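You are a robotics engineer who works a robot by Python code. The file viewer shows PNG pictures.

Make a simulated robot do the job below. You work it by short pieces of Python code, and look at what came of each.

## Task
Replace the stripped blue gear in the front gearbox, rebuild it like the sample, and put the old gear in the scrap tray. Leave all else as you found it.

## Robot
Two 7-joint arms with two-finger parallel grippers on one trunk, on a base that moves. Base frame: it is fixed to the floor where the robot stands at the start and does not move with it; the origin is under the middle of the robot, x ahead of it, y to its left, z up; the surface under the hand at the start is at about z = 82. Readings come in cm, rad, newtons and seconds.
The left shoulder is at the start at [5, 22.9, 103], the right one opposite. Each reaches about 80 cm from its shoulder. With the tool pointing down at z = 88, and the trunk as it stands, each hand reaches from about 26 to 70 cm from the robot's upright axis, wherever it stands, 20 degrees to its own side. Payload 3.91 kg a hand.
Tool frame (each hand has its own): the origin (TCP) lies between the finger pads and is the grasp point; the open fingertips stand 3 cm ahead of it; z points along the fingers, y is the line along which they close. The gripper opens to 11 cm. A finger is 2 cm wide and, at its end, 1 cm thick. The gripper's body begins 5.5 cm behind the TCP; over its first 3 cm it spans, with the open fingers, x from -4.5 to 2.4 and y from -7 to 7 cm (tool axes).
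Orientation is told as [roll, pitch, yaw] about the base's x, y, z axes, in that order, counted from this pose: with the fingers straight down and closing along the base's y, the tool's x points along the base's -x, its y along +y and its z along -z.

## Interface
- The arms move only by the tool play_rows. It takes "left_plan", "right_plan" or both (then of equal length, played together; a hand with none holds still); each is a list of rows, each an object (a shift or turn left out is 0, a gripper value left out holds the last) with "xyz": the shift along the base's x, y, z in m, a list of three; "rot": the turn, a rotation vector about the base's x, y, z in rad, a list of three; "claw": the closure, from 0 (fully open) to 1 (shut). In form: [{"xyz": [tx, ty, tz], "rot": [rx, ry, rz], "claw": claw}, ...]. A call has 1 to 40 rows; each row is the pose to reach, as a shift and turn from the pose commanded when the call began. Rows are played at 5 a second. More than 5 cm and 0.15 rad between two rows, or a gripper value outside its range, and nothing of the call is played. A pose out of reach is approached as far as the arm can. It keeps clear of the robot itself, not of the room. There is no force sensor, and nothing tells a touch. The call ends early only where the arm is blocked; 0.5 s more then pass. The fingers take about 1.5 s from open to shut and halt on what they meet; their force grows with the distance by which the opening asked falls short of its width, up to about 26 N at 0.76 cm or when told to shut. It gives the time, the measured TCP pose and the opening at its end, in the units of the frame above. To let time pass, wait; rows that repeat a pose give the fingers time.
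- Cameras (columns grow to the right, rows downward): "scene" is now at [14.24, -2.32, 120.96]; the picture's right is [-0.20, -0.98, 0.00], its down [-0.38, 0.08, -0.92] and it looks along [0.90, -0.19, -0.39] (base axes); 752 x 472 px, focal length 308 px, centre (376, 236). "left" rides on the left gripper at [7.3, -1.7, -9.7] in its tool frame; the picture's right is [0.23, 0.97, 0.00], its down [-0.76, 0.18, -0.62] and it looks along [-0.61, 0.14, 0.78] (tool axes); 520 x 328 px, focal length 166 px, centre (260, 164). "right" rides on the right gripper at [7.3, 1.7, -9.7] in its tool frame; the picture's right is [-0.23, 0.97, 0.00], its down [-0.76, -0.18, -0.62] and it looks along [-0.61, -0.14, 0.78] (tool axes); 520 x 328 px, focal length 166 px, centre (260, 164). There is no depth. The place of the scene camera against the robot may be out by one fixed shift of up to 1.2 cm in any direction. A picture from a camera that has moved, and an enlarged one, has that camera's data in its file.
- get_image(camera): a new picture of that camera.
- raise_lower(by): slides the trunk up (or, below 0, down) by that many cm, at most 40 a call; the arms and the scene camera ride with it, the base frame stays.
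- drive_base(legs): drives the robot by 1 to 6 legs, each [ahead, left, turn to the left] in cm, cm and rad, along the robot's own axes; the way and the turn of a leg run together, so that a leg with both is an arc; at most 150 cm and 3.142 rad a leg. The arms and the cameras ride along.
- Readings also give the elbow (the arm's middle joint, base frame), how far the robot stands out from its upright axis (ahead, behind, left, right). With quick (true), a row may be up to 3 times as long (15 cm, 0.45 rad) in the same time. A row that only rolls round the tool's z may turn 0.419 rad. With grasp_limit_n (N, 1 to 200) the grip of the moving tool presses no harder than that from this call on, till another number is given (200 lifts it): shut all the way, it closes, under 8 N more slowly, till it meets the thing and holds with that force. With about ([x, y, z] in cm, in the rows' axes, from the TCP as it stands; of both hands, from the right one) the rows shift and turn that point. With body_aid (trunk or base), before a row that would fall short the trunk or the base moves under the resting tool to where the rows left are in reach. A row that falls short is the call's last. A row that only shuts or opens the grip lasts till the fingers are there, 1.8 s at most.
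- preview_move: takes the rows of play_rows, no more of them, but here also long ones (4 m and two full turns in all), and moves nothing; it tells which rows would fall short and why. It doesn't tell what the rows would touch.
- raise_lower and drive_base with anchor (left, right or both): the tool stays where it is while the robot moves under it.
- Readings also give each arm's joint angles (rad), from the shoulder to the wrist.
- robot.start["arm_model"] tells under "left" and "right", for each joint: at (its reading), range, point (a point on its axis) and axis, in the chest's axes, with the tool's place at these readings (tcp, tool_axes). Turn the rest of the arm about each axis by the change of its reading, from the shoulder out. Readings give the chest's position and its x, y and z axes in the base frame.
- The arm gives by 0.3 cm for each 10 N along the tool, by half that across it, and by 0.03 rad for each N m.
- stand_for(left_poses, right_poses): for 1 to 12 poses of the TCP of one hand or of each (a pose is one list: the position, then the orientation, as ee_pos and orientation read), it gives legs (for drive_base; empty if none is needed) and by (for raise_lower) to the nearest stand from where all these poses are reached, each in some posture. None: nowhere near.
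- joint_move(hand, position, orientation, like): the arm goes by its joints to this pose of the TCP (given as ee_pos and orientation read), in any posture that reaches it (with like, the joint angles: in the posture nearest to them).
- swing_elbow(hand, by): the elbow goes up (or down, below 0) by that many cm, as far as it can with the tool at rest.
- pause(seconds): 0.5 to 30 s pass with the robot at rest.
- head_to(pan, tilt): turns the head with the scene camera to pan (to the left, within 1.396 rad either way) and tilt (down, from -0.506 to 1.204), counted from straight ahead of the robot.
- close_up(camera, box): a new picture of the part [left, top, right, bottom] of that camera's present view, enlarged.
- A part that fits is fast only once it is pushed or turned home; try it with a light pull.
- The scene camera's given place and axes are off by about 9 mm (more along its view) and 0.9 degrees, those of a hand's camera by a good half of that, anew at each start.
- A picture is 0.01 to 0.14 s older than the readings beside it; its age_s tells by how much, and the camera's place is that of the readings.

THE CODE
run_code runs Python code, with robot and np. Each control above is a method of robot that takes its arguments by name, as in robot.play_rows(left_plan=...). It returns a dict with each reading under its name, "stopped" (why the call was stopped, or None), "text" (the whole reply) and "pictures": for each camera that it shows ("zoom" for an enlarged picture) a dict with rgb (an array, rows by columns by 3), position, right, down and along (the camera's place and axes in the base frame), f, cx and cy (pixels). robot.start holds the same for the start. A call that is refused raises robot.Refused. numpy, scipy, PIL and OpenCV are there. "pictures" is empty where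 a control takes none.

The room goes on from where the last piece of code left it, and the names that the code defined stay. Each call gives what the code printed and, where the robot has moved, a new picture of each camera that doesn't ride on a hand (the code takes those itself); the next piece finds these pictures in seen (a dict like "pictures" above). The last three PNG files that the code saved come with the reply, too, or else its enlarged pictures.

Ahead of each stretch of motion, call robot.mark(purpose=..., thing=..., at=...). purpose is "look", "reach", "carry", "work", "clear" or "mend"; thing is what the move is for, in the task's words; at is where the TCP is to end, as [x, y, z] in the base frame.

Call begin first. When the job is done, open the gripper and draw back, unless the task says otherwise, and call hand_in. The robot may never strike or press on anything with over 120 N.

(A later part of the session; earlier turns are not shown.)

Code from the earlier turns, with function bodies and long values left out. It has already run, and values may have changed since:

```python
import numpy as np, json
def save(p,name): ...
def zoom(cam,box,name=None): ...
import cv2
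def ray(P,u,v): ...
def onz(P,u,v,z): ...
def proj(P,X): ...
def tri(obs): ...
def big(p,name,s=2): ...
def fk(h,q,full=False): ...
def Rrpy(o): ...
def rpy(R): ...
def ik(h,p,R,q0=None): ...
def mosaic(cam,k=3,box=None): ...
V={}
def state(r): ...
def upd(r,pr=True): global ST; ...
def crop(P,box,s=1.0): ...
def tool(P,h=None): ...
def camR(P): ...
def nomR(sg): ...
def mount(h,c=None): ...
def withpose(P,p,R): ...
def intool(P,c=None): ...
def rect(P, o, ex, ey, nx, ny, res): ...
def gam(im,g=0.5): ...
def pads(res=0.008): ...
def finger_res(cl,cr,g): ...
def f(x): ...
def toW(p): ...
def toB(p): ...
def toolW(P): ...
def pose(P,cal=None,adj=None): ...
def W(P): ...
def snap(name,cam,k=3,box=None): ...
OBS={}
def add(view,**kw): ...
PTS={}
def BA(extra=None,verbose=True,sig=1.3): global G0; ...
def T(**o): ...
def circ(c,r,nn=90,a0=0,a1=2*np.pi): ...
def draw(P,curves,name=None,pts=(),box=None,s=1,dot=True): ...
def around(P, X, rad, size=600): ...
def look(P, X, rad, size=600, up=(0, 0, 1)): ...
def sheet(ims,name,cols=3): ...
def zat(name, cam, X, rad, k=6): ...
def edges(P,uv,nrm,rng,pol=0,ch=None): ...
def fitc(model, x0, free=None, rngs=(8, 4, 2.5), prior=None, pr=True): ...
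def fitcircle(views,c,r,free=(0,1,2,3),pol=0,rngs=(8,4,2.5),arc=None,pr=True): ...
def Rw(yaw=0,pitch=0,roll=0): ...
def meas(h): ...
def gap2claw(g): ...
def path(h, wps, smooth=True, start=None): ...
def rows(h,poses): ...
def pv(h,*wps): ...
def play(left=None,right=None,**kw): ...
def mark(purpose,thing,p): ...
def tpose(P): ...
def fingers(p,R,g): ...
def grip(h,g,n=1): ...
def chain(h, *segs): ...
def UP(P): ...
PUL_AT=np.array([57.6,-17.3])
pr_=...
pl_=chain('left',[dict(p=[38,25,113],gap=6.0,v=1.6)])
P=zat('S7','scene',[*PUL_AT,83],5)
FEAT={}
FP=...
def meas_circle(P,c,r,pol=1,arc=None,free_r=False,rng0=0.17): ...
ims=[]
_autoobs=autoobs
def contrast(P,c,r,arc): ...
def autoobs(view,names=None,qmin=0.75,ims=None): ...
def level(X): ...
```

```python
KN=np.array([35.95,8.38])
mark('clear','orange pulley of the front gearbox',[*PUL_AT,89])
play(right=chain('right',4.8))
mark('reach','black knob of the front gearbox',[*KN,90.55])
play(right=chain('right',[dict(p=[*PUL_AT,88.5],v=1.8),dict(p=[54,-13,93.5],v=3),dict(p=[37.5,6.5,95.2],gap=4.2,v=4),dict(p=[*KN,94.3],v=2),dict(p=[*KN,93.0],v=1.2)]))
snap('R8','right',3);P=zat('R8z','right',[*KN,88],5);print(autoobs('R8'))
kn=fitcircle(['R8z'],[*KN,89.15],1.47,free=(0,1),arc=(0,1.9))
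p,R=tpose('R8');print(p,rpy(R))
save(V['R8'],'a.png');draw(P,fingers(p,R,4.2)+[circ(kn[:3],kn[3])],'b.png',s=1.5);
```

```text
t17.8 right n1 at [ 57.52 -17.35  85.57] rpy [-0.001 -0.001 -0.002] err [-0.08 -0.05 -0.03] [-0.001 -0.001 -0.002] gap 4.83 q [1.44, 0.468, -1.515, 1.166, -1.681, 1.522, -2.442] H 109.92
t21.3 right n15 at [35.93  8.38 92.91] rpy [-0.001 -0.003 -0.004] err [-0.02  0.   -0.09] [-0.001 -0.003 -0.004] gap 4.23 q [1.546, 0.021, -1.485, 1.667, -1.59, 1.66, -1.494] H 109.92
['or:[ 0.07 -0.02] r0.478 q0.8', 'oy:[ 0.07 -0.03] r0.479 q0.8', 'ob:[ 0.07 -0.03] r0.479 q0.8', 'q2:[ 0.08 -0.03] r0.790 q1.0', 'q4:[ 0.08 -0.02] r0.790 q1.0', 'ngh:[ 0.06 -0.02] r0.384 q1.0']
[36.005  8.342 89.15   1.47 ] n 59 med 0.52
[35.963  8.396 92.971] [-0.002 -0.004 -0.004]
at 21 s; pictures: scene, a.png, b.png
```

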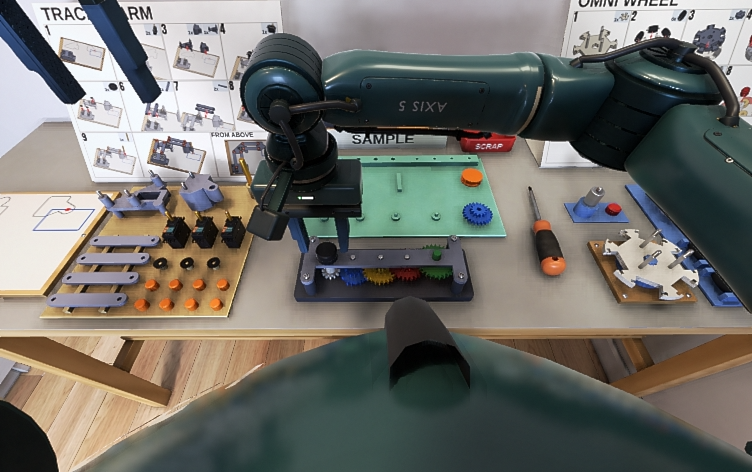

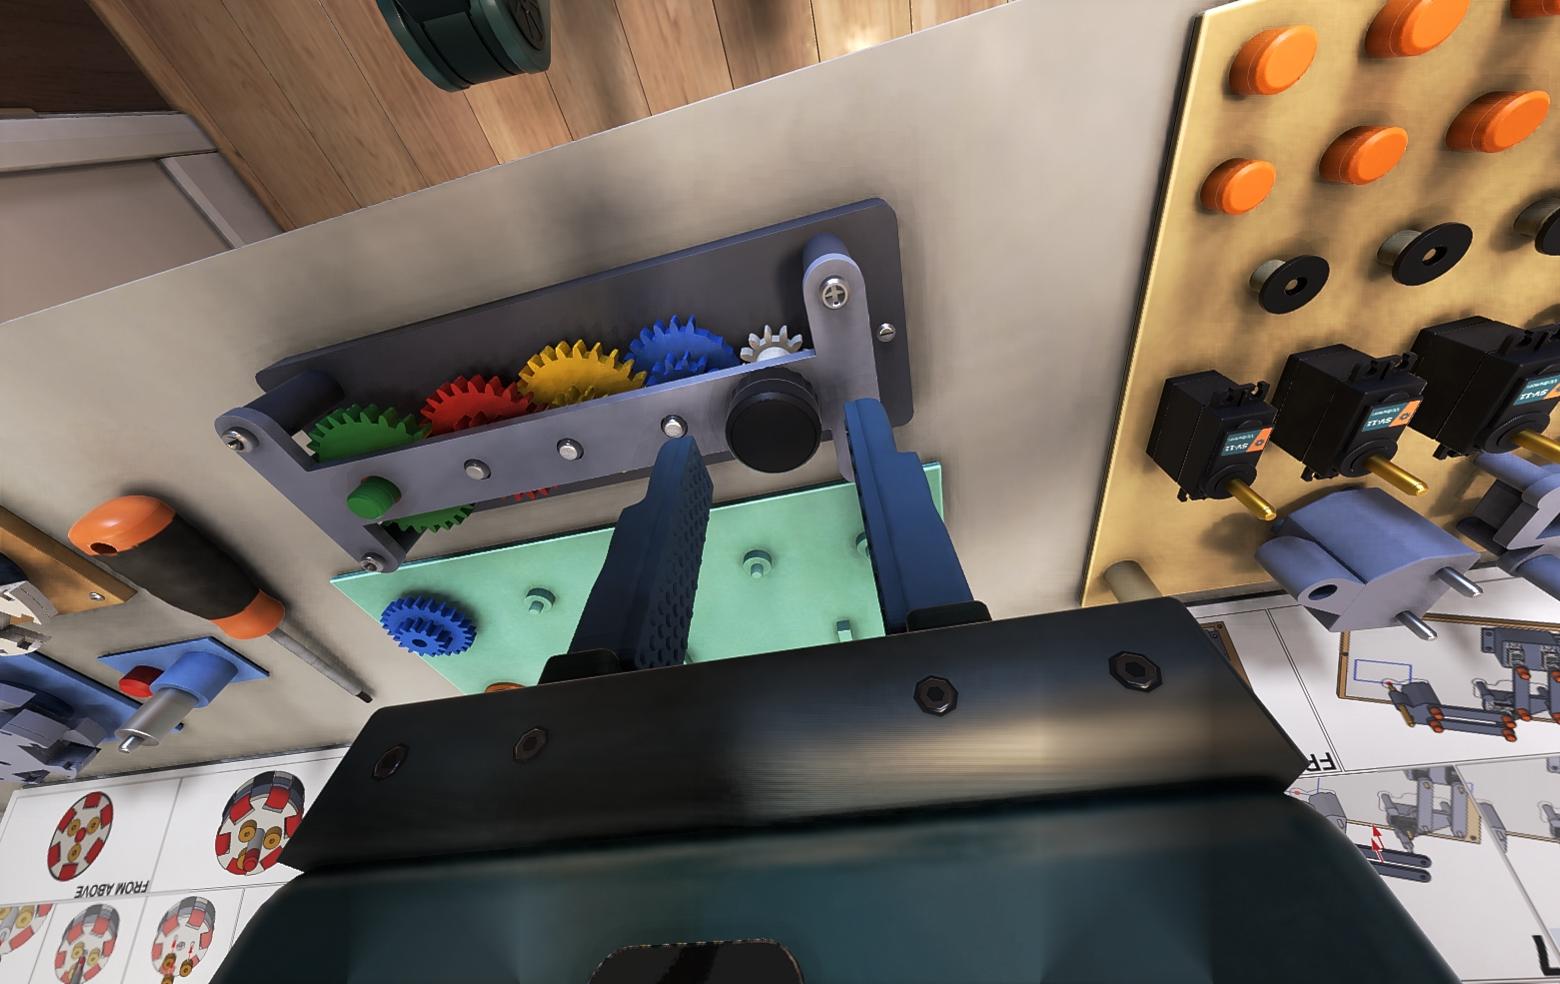

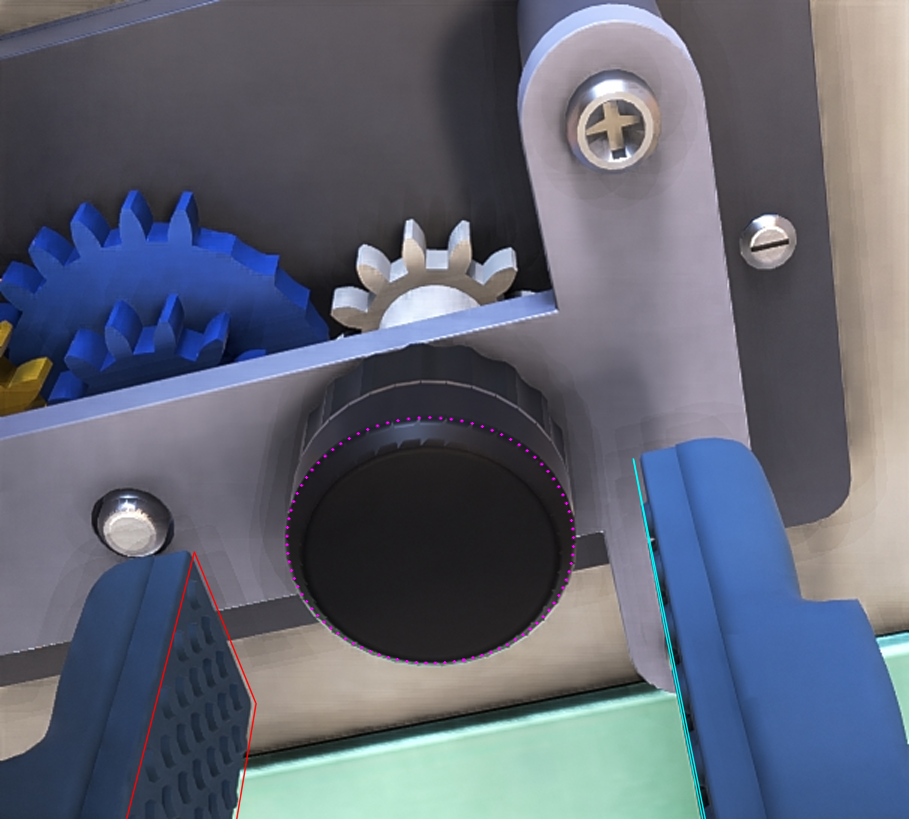

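```python
play(right=chain('right',[dict(p=[35.98,8.36,90.6],v=1.0)],2.0))
snap('R9','right',6,[200,100,330,215])
mark('work','black knob of the front gearbox',[*KN,95])
play(right=chain('right',[dict(p=[35.98,8.36,91.6],v=0.3),dict(p=[35.98,8.36,92.4],v=0.7),dict(p=[35.98,8.36,96.0],v=1.6)]))
snap('R10','right',6,[200,70,330,185]);P=zat('S10','scene',[*KN,89],6)
sheet([V['R9'],V['R10']],'a.png');big(P,'b.png')
```

```text
t23.2 right n6 at [35.9   8.43 90.6 ] rpy [-0.003 -0.003 -0.004] err [-0.08  0.07  0.  ] [-0.003 -0.003 -0.004] gap 2.9 q [1.51, 0.026, -1.524, 1.672, -1.63, 1.625, -1.494] H 109.92
t25.3 right n9 at [36.08  8.54 96.04] rpy [-0.004 -0.006 -0.005] err [0.1  0.18 0.04] [-0.004 -0.006 -0.005] gap 2.9 q [1.599, 0.014, -1.438, 1.649, -1.538, 1.705, -1.497] H 109.92
at 25 s; pictures: scene, a.png, b.png
```

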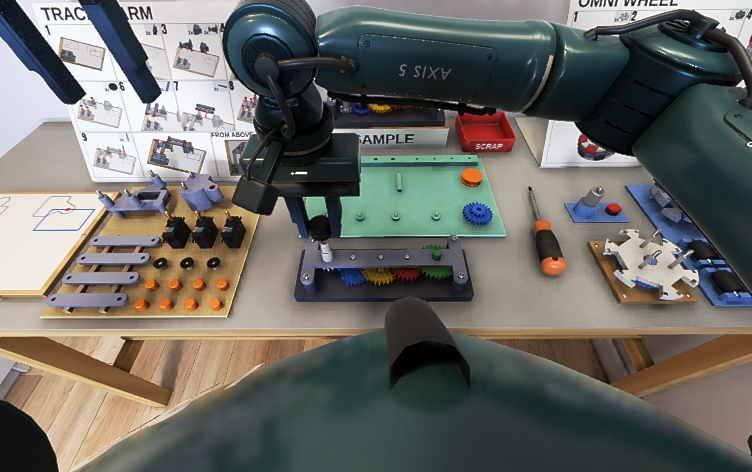

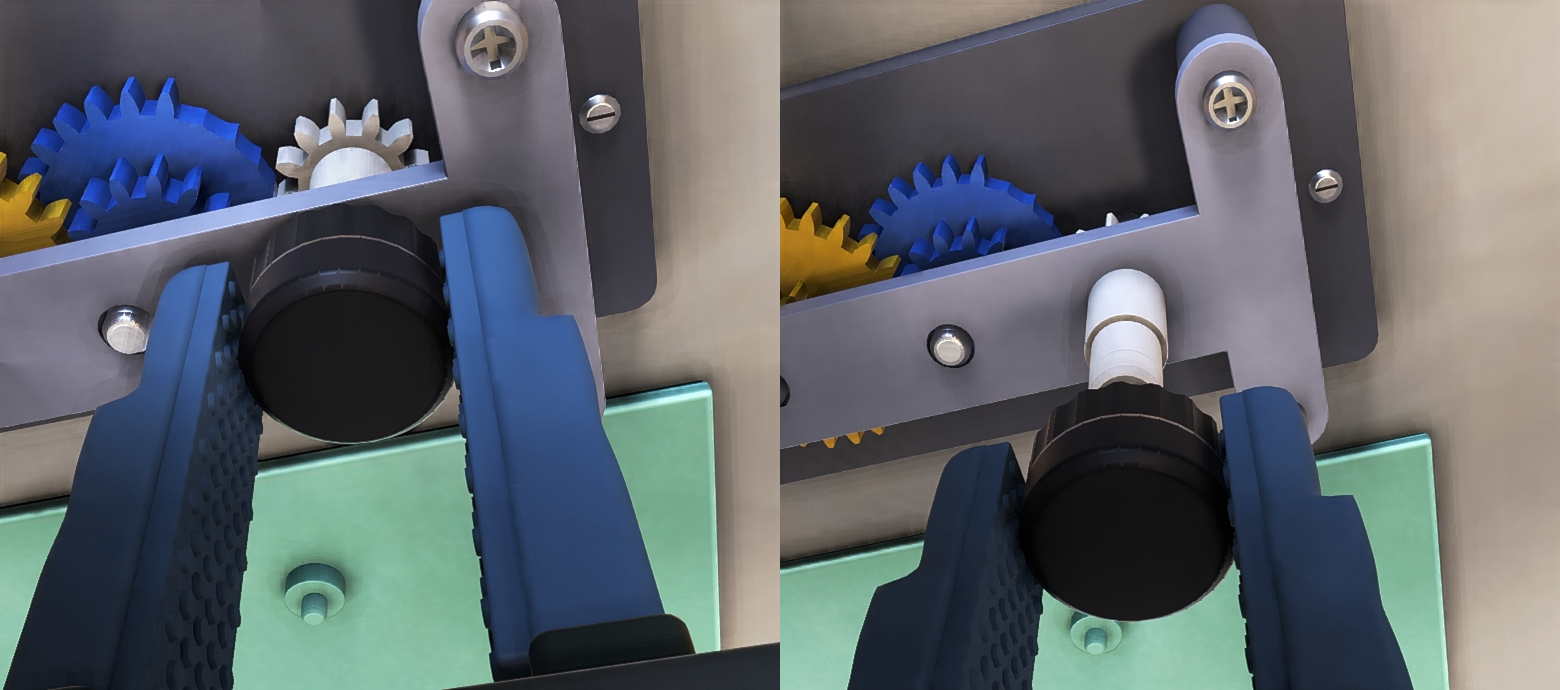

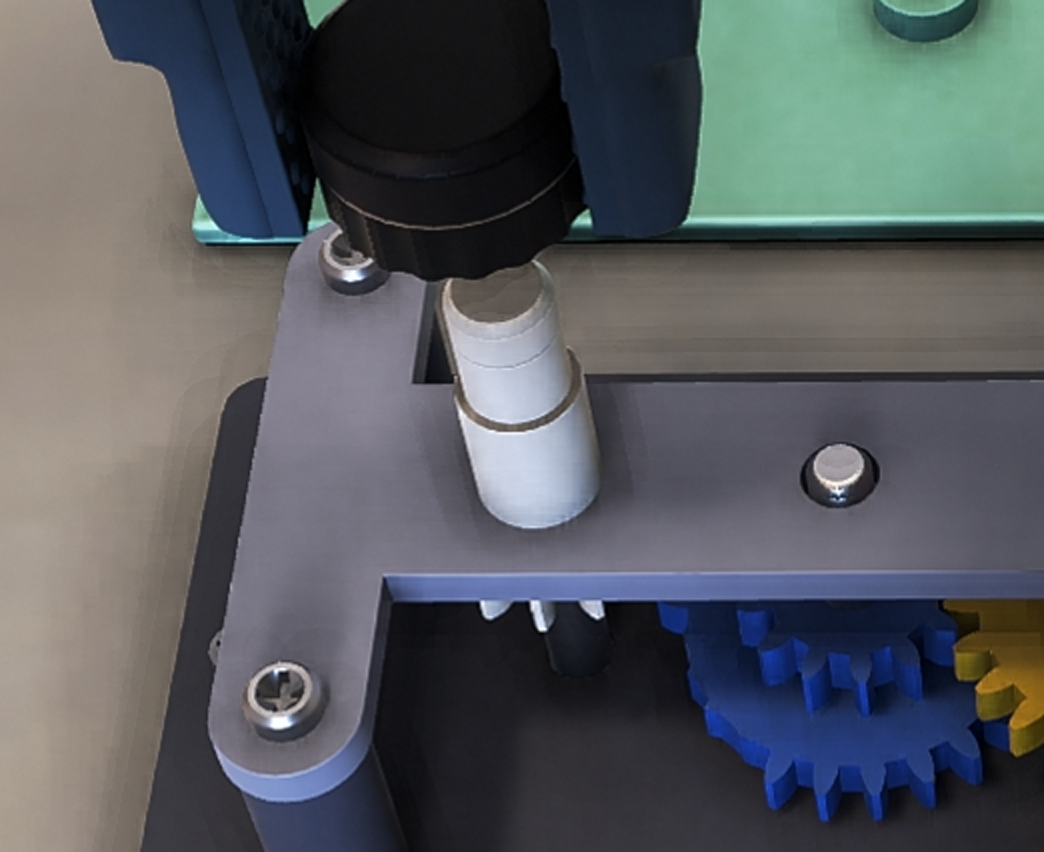

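```python
r=robot.get_image(camera='scene');print(r.get('time_s'),r['text'])
P=zat('S10b','scene',[*KN,88],6);big(P,'b.png')
snap('R10b','right',6,[200,70,330,185]);snap('L10','left',6,[100,0,220,90]);big(V['L10'],'c.png',2)
Q=UP('R10b')
a=fitcircle([Q],[0,0,-1.45],1.47,free=(0,1),arc=(0,1.5),rngs=(12,6,3))
draw(Q,[circ(a[:3],1.47),circ(a[:3]-[0,0,0.8],1.5),circ(a[:3]-[0,0,1.7],1.5)],'a.png',s=1.6);
```

```text
None taken
[-0.007  0.011 -1.45   1.47 ] n 56 med 0.45
at 25 s; pictures: b.png, c.png, a.png
```

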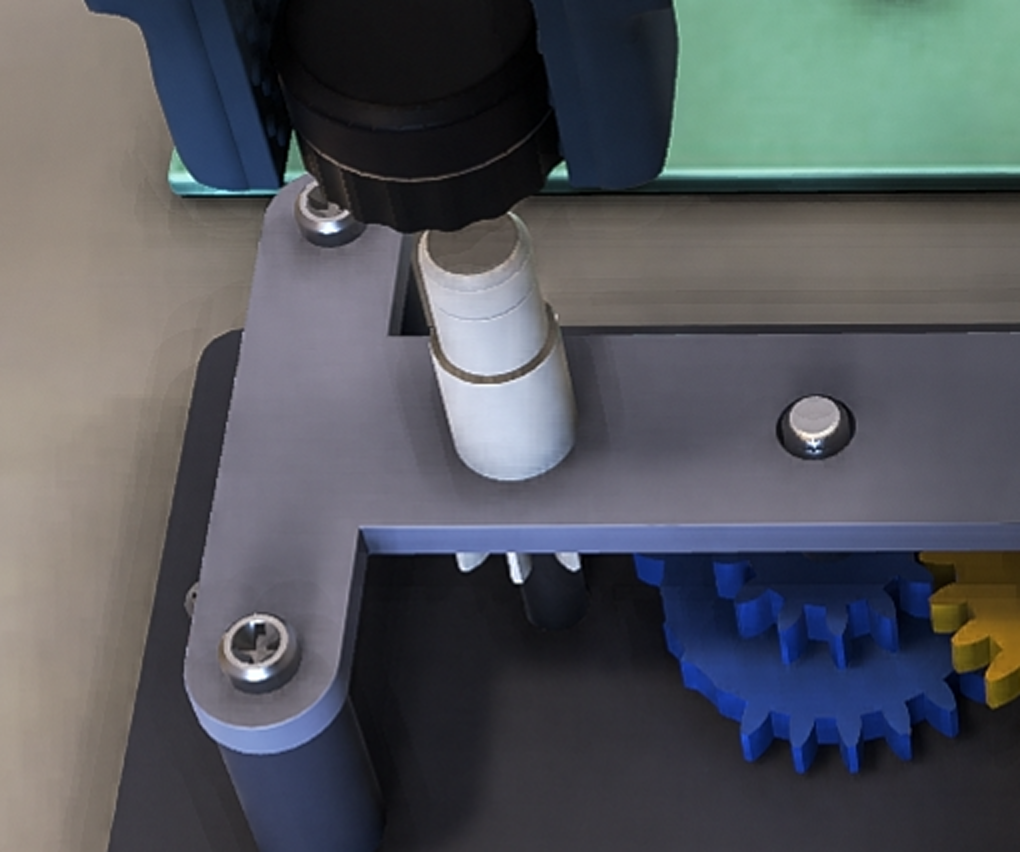

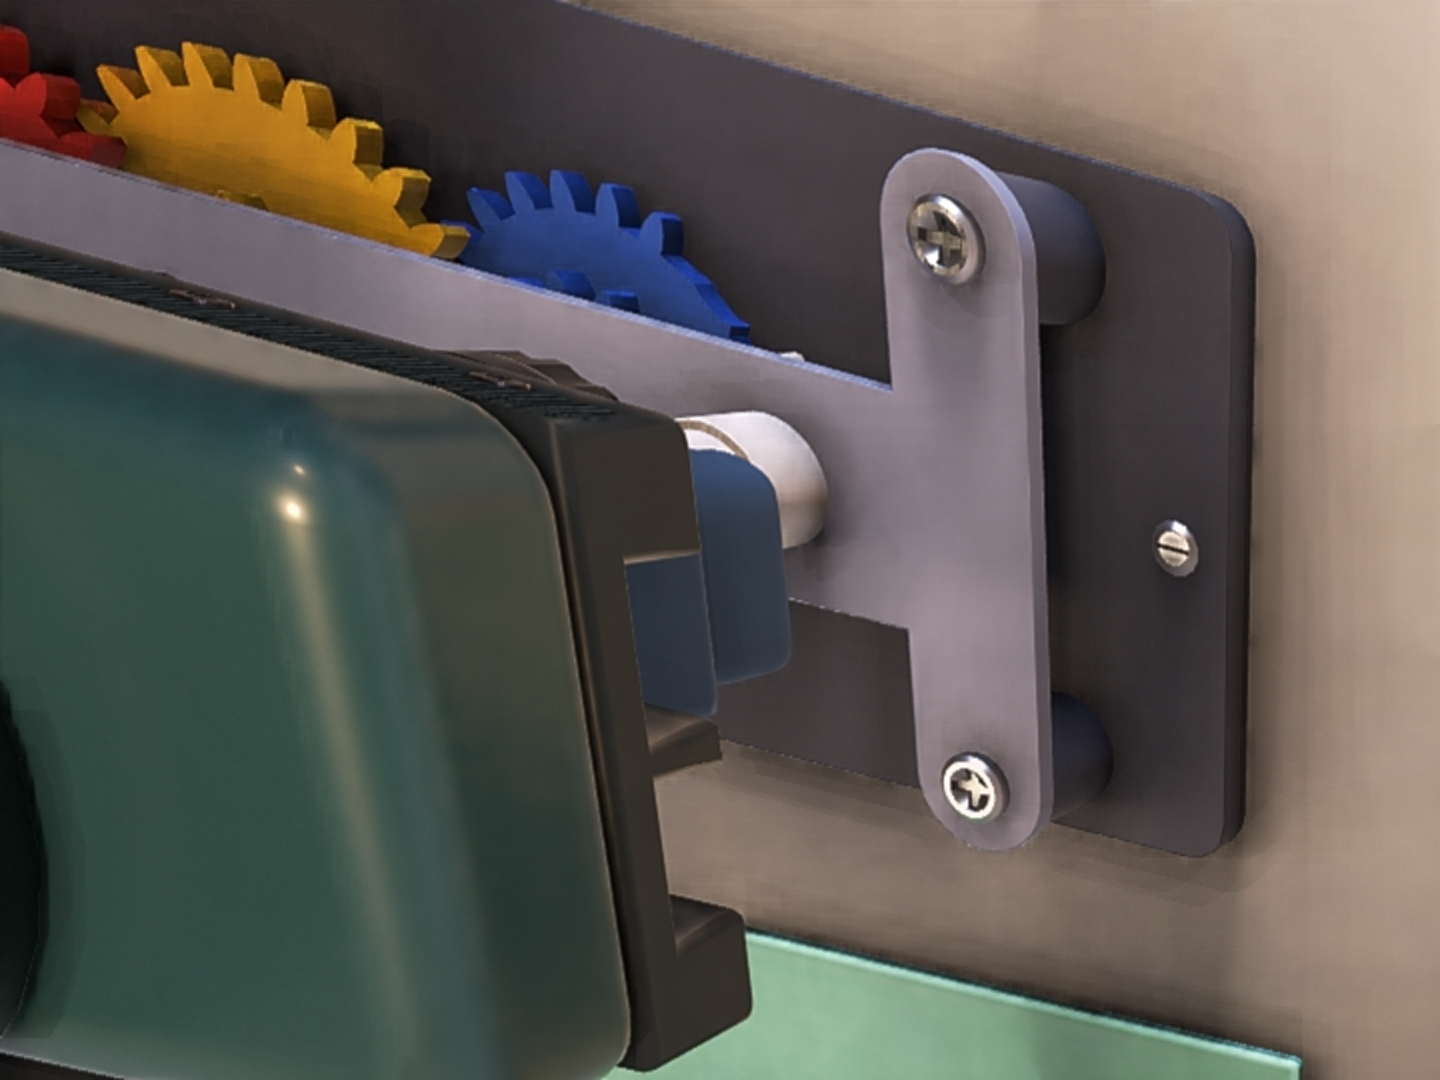

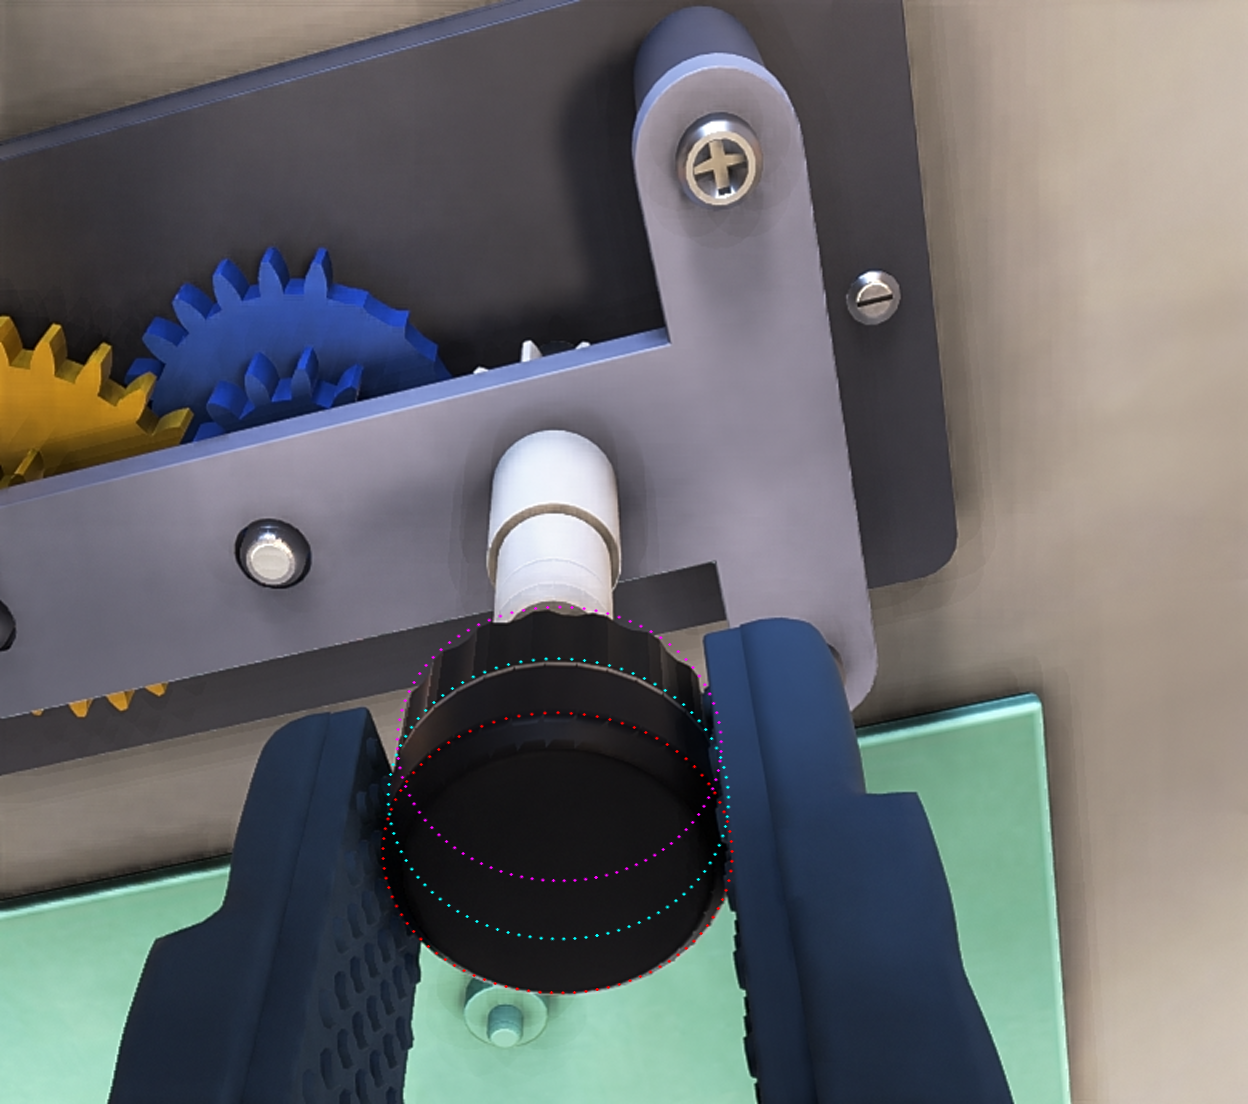

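```python
KN_AT=np.array([54.2,-12.1])
mark('carry','black knob of the front gearbox',[*KN_AT,85.7])
play(right=chain('right',[dict(p=[38.5,5.5,96.2],v=2.5),dict(p=[52.5,-10.3,91],v=4),dict(p=[*KN_AT,88.5],v=2.2),dict(p=[*KN_AT,86.5],v=1.2),dict(p=[*KN_AT,85.72],v=0.5)]))
P=zat('S11','scene',[*KN,88],6);big(P,'b.png')
snap('R11','right',3);save(V['R11'],'a.png');print(autoobs('R11'))
snap('L11','left',6,[100,0,220,90]);big(V['L11'],'c.png',2)
```

```text
t28.6 right n14 at [ 54.12 -12.22  85.71] rpy [-0.004 -0.004 -0.005] err [-0.08 -0.12 -0.01] [-0.004 -0.004 -0.005] gap 2.9 q [1.433, 0.438, -1.522, 1.33, -1.695, 1.532, -2.244] H 109.92
['H2:[ 0.06 -0.1 ] r0.440 q1.0', 'H3:[ 0.06 -0.08] r0.444 q1.0', 'H4:[ 0.05 -0.08] r0.438 q1.0', 'ngh:[ 0.05 -0.04] r0.417 q1.0']
at 29 s; pictures: scene, b.png, a.png, c.png
```

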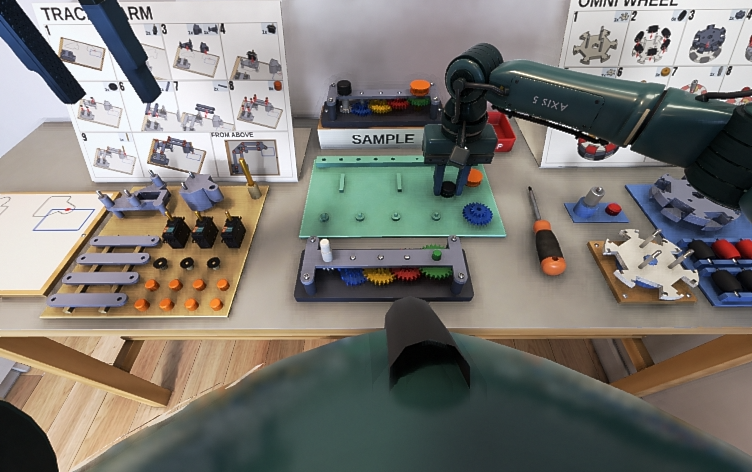

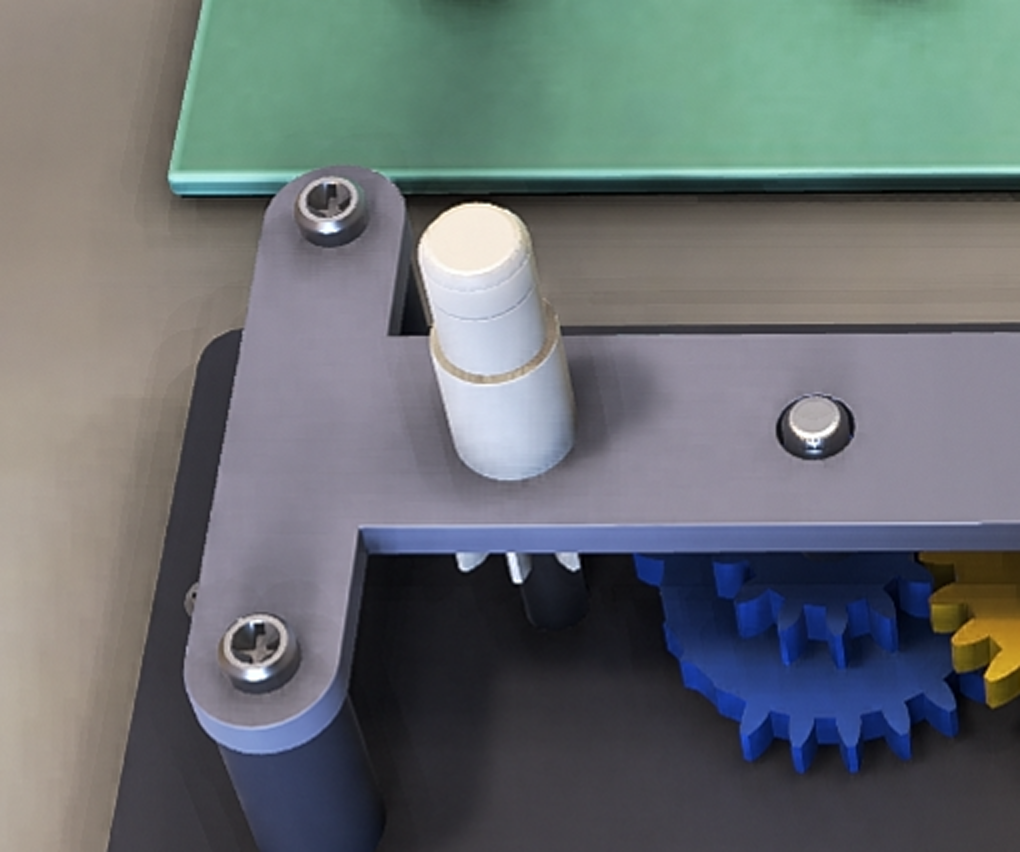

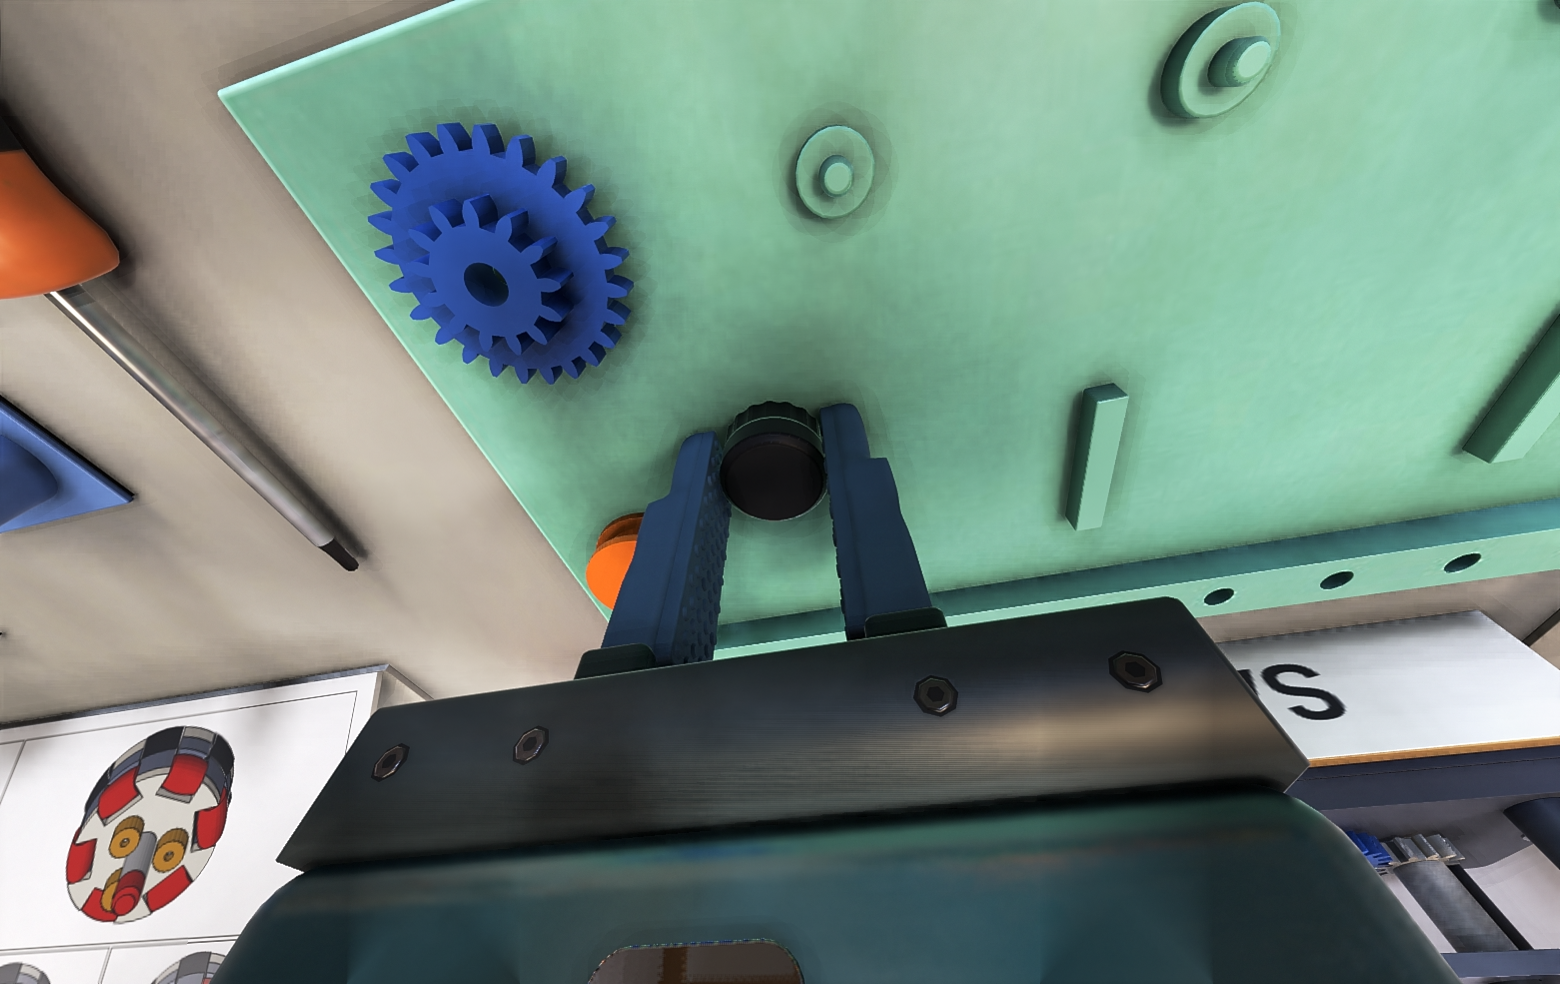

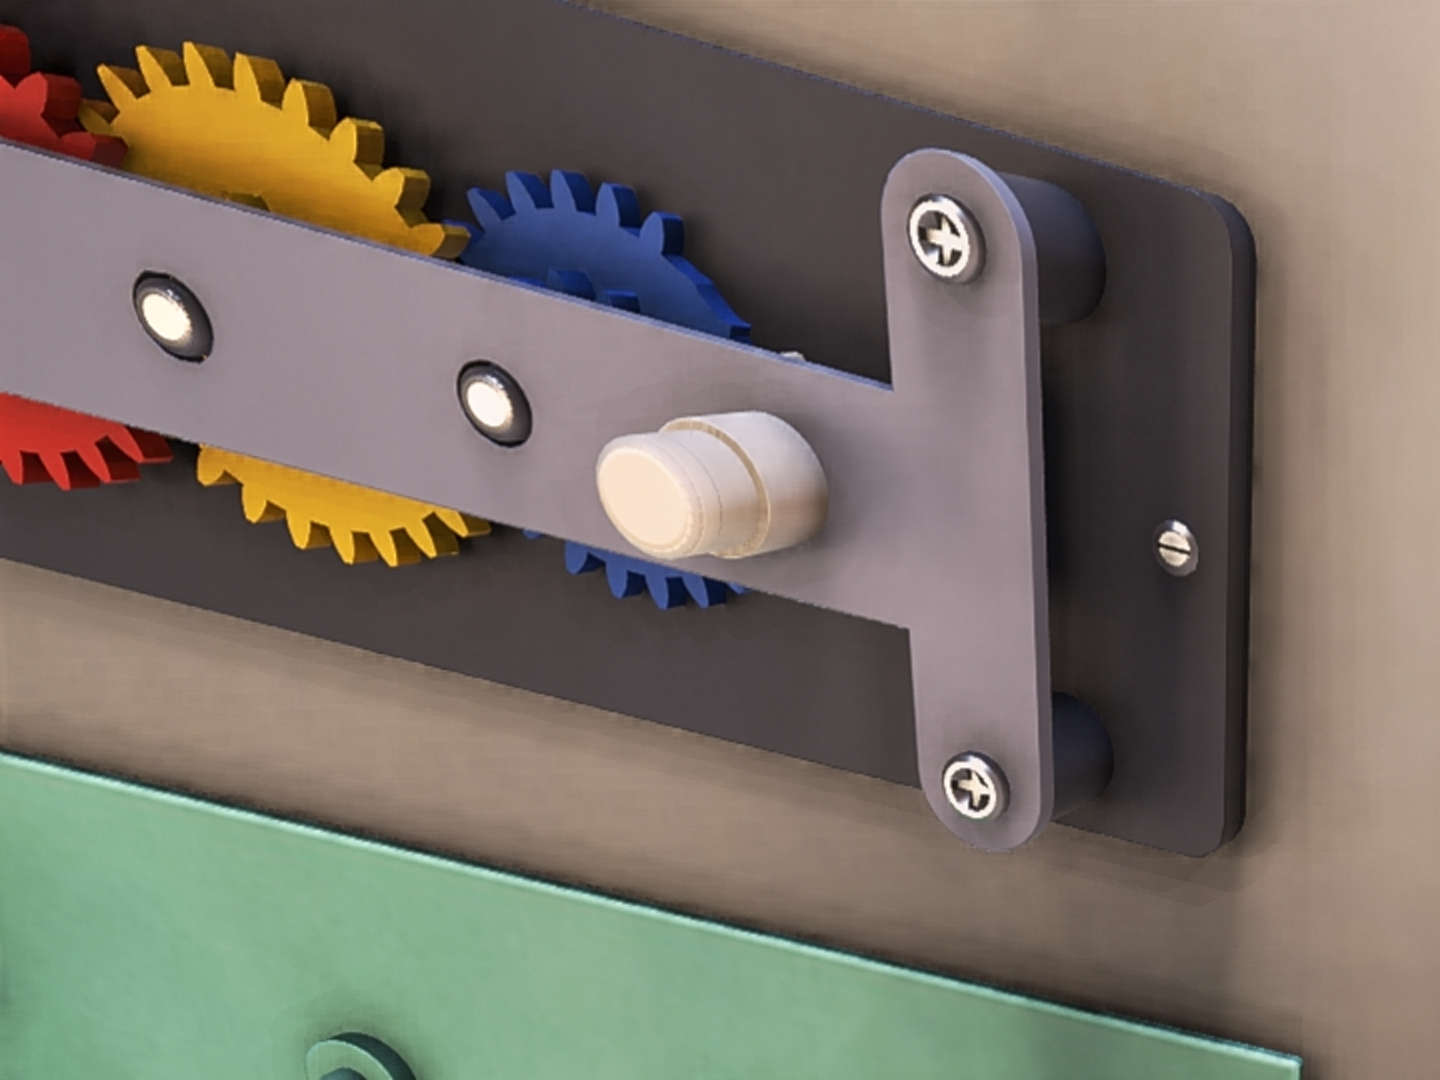

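```python
autoobs('L11');autoobs('S11');_=BA(level,sig=0.8,verbose=False)
print('top',T(S11=(474/2,239/2),L11=(645/2,495/2)))
Ps=[W('S11'),W('L11')]
top=fitcircle(Ps,T(S11=(474/2,239/2),L11=(645/2,495/2))[0],0.5,rngs=(3,2))
sh=fitcircle(Ps,[35.95,8.38,88.9],0.75,free=(2,3),arc=(np.pi,1.3),rngs=(6,3,2))
# tooth tips: first and now
def tipz(P,uv,c,r):
    o,d=ray(P,*uv);a=d[:2]@d[:2];b=2*d[:2]@(o[:2]-c);cc=(o[:2]-c)@(o[:2]-c)-r*r;t=(-b-np.sqrt(b*b-4*a*cc))/2/a;return o+t*d
ims=[]
for k,zs_ in (('S2z',(83.9,84.6)),('S11',(86.0,86.7)),('R8z',(83.9,84.6)),('R10b',(86.0,86.7))):
    ims.append(draw(look(W(k),[*KN,86.5],3.2),[circ([*KN,z],1.4) for z in zs_]+[circ(top[:3],top[3],30),circ(sh[:3],sh[3],30)]))
ims.append(draw(look(W('zs0') if False else W('S0'),[*KN,86],3.2),[circ([*KN,z],1.4) for z in (83.9,84.6)]))
ims.append(draw(look(W('L11'),[*KN,88.5],3.2),[circ(top[:3],top[3],30),circ(sh[:3],sh[3],30)]))
sheet(ims,'a.png')
```

```text
L [-0.484  0.231  0.81  -0.003  0.005  0.002] [0.035 0.013 0.072 0.001 0.001 0.001]
R [ 0.515  0.407  0.389  0.005 -0.005  0.006] [0.041 0.015 0.074 0.001 0.001 0.001]
S [-0.688  0.35  -1.475  0.002 -0.009  0.007 -0.101  0.262  0.292]
G [ 0.421 -0.545  2.601  0.069  2.994 -0.934  2.3   -6.377  2.527  4.613] med err 0.2303131855036169
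top (array([36.01 ,  8.377, 90.885]), [0.031, 0.031])
[36.046  8.383 90.89   0.54 ] n 114 med 0.29
[35.95   8.38  89.348  0.797] n 95 med 0.35
at 29 s; pictures: a.png
```

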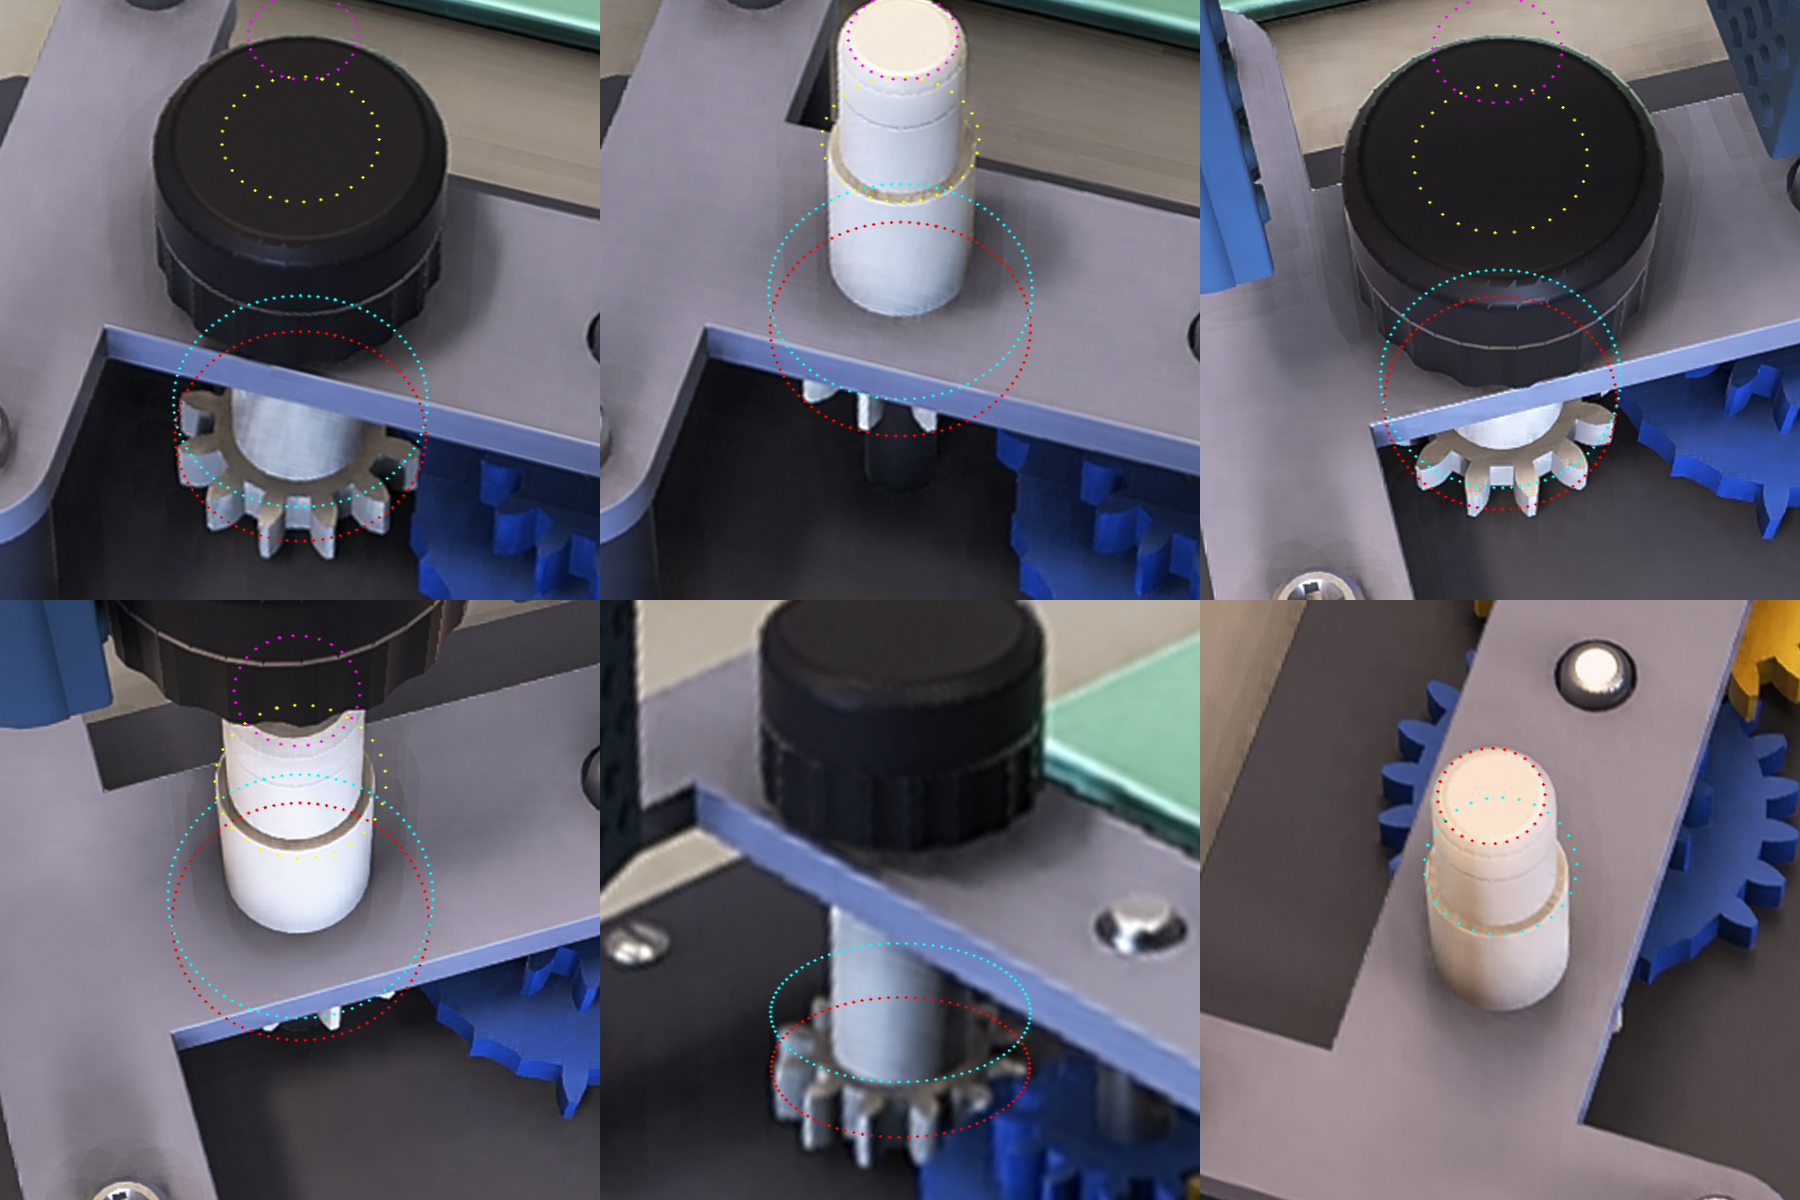

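```python
snap('S11d','scene',6,[515,175,580,285])
def ortho(P,u0,u1,v0,v1,z,res=0.02,grid=1.0):
    # u up, v left
    im=rect(P,[u1,v1,z],[0,-1,0],[-1,0,0],int((v1-v0)/res),int((u1-u0)/res),res).copy()
    if grid:
        for u in np.arange(np.ceil(u0),u1,grid):
            j=int((u1-u)/res)
            if j<im.shape[0]: im[j,::8]=(0,255,255);cv2.putText(im,f'{u:g}',(1,j-2),0,0.35,(255,255,0),1)
        for v in np.arange(np.ceil(v0),v1,grid):
            i=int((v1-v)/res)
            if i<im.shape[1]: im[::8,i]=(0,255,255);cv2.putText(im,f'{v:g}',(i+1,10),0,0.35,(255,255,0),1)
    return im
sheet([ortho(W(k),33,57,-30,-22,83.7) for k in ('R2','S11d','L0','R3')],'a.png',4)
print(T(S11d=(173,272),R11=(60,262))) 
big(V['S11d'],'b.png',2)
```

```text
(array([ 45.426, -26.936,  83.469]), [0.611, 0.611])
at 29 s; pictures: a.png, b.png
```

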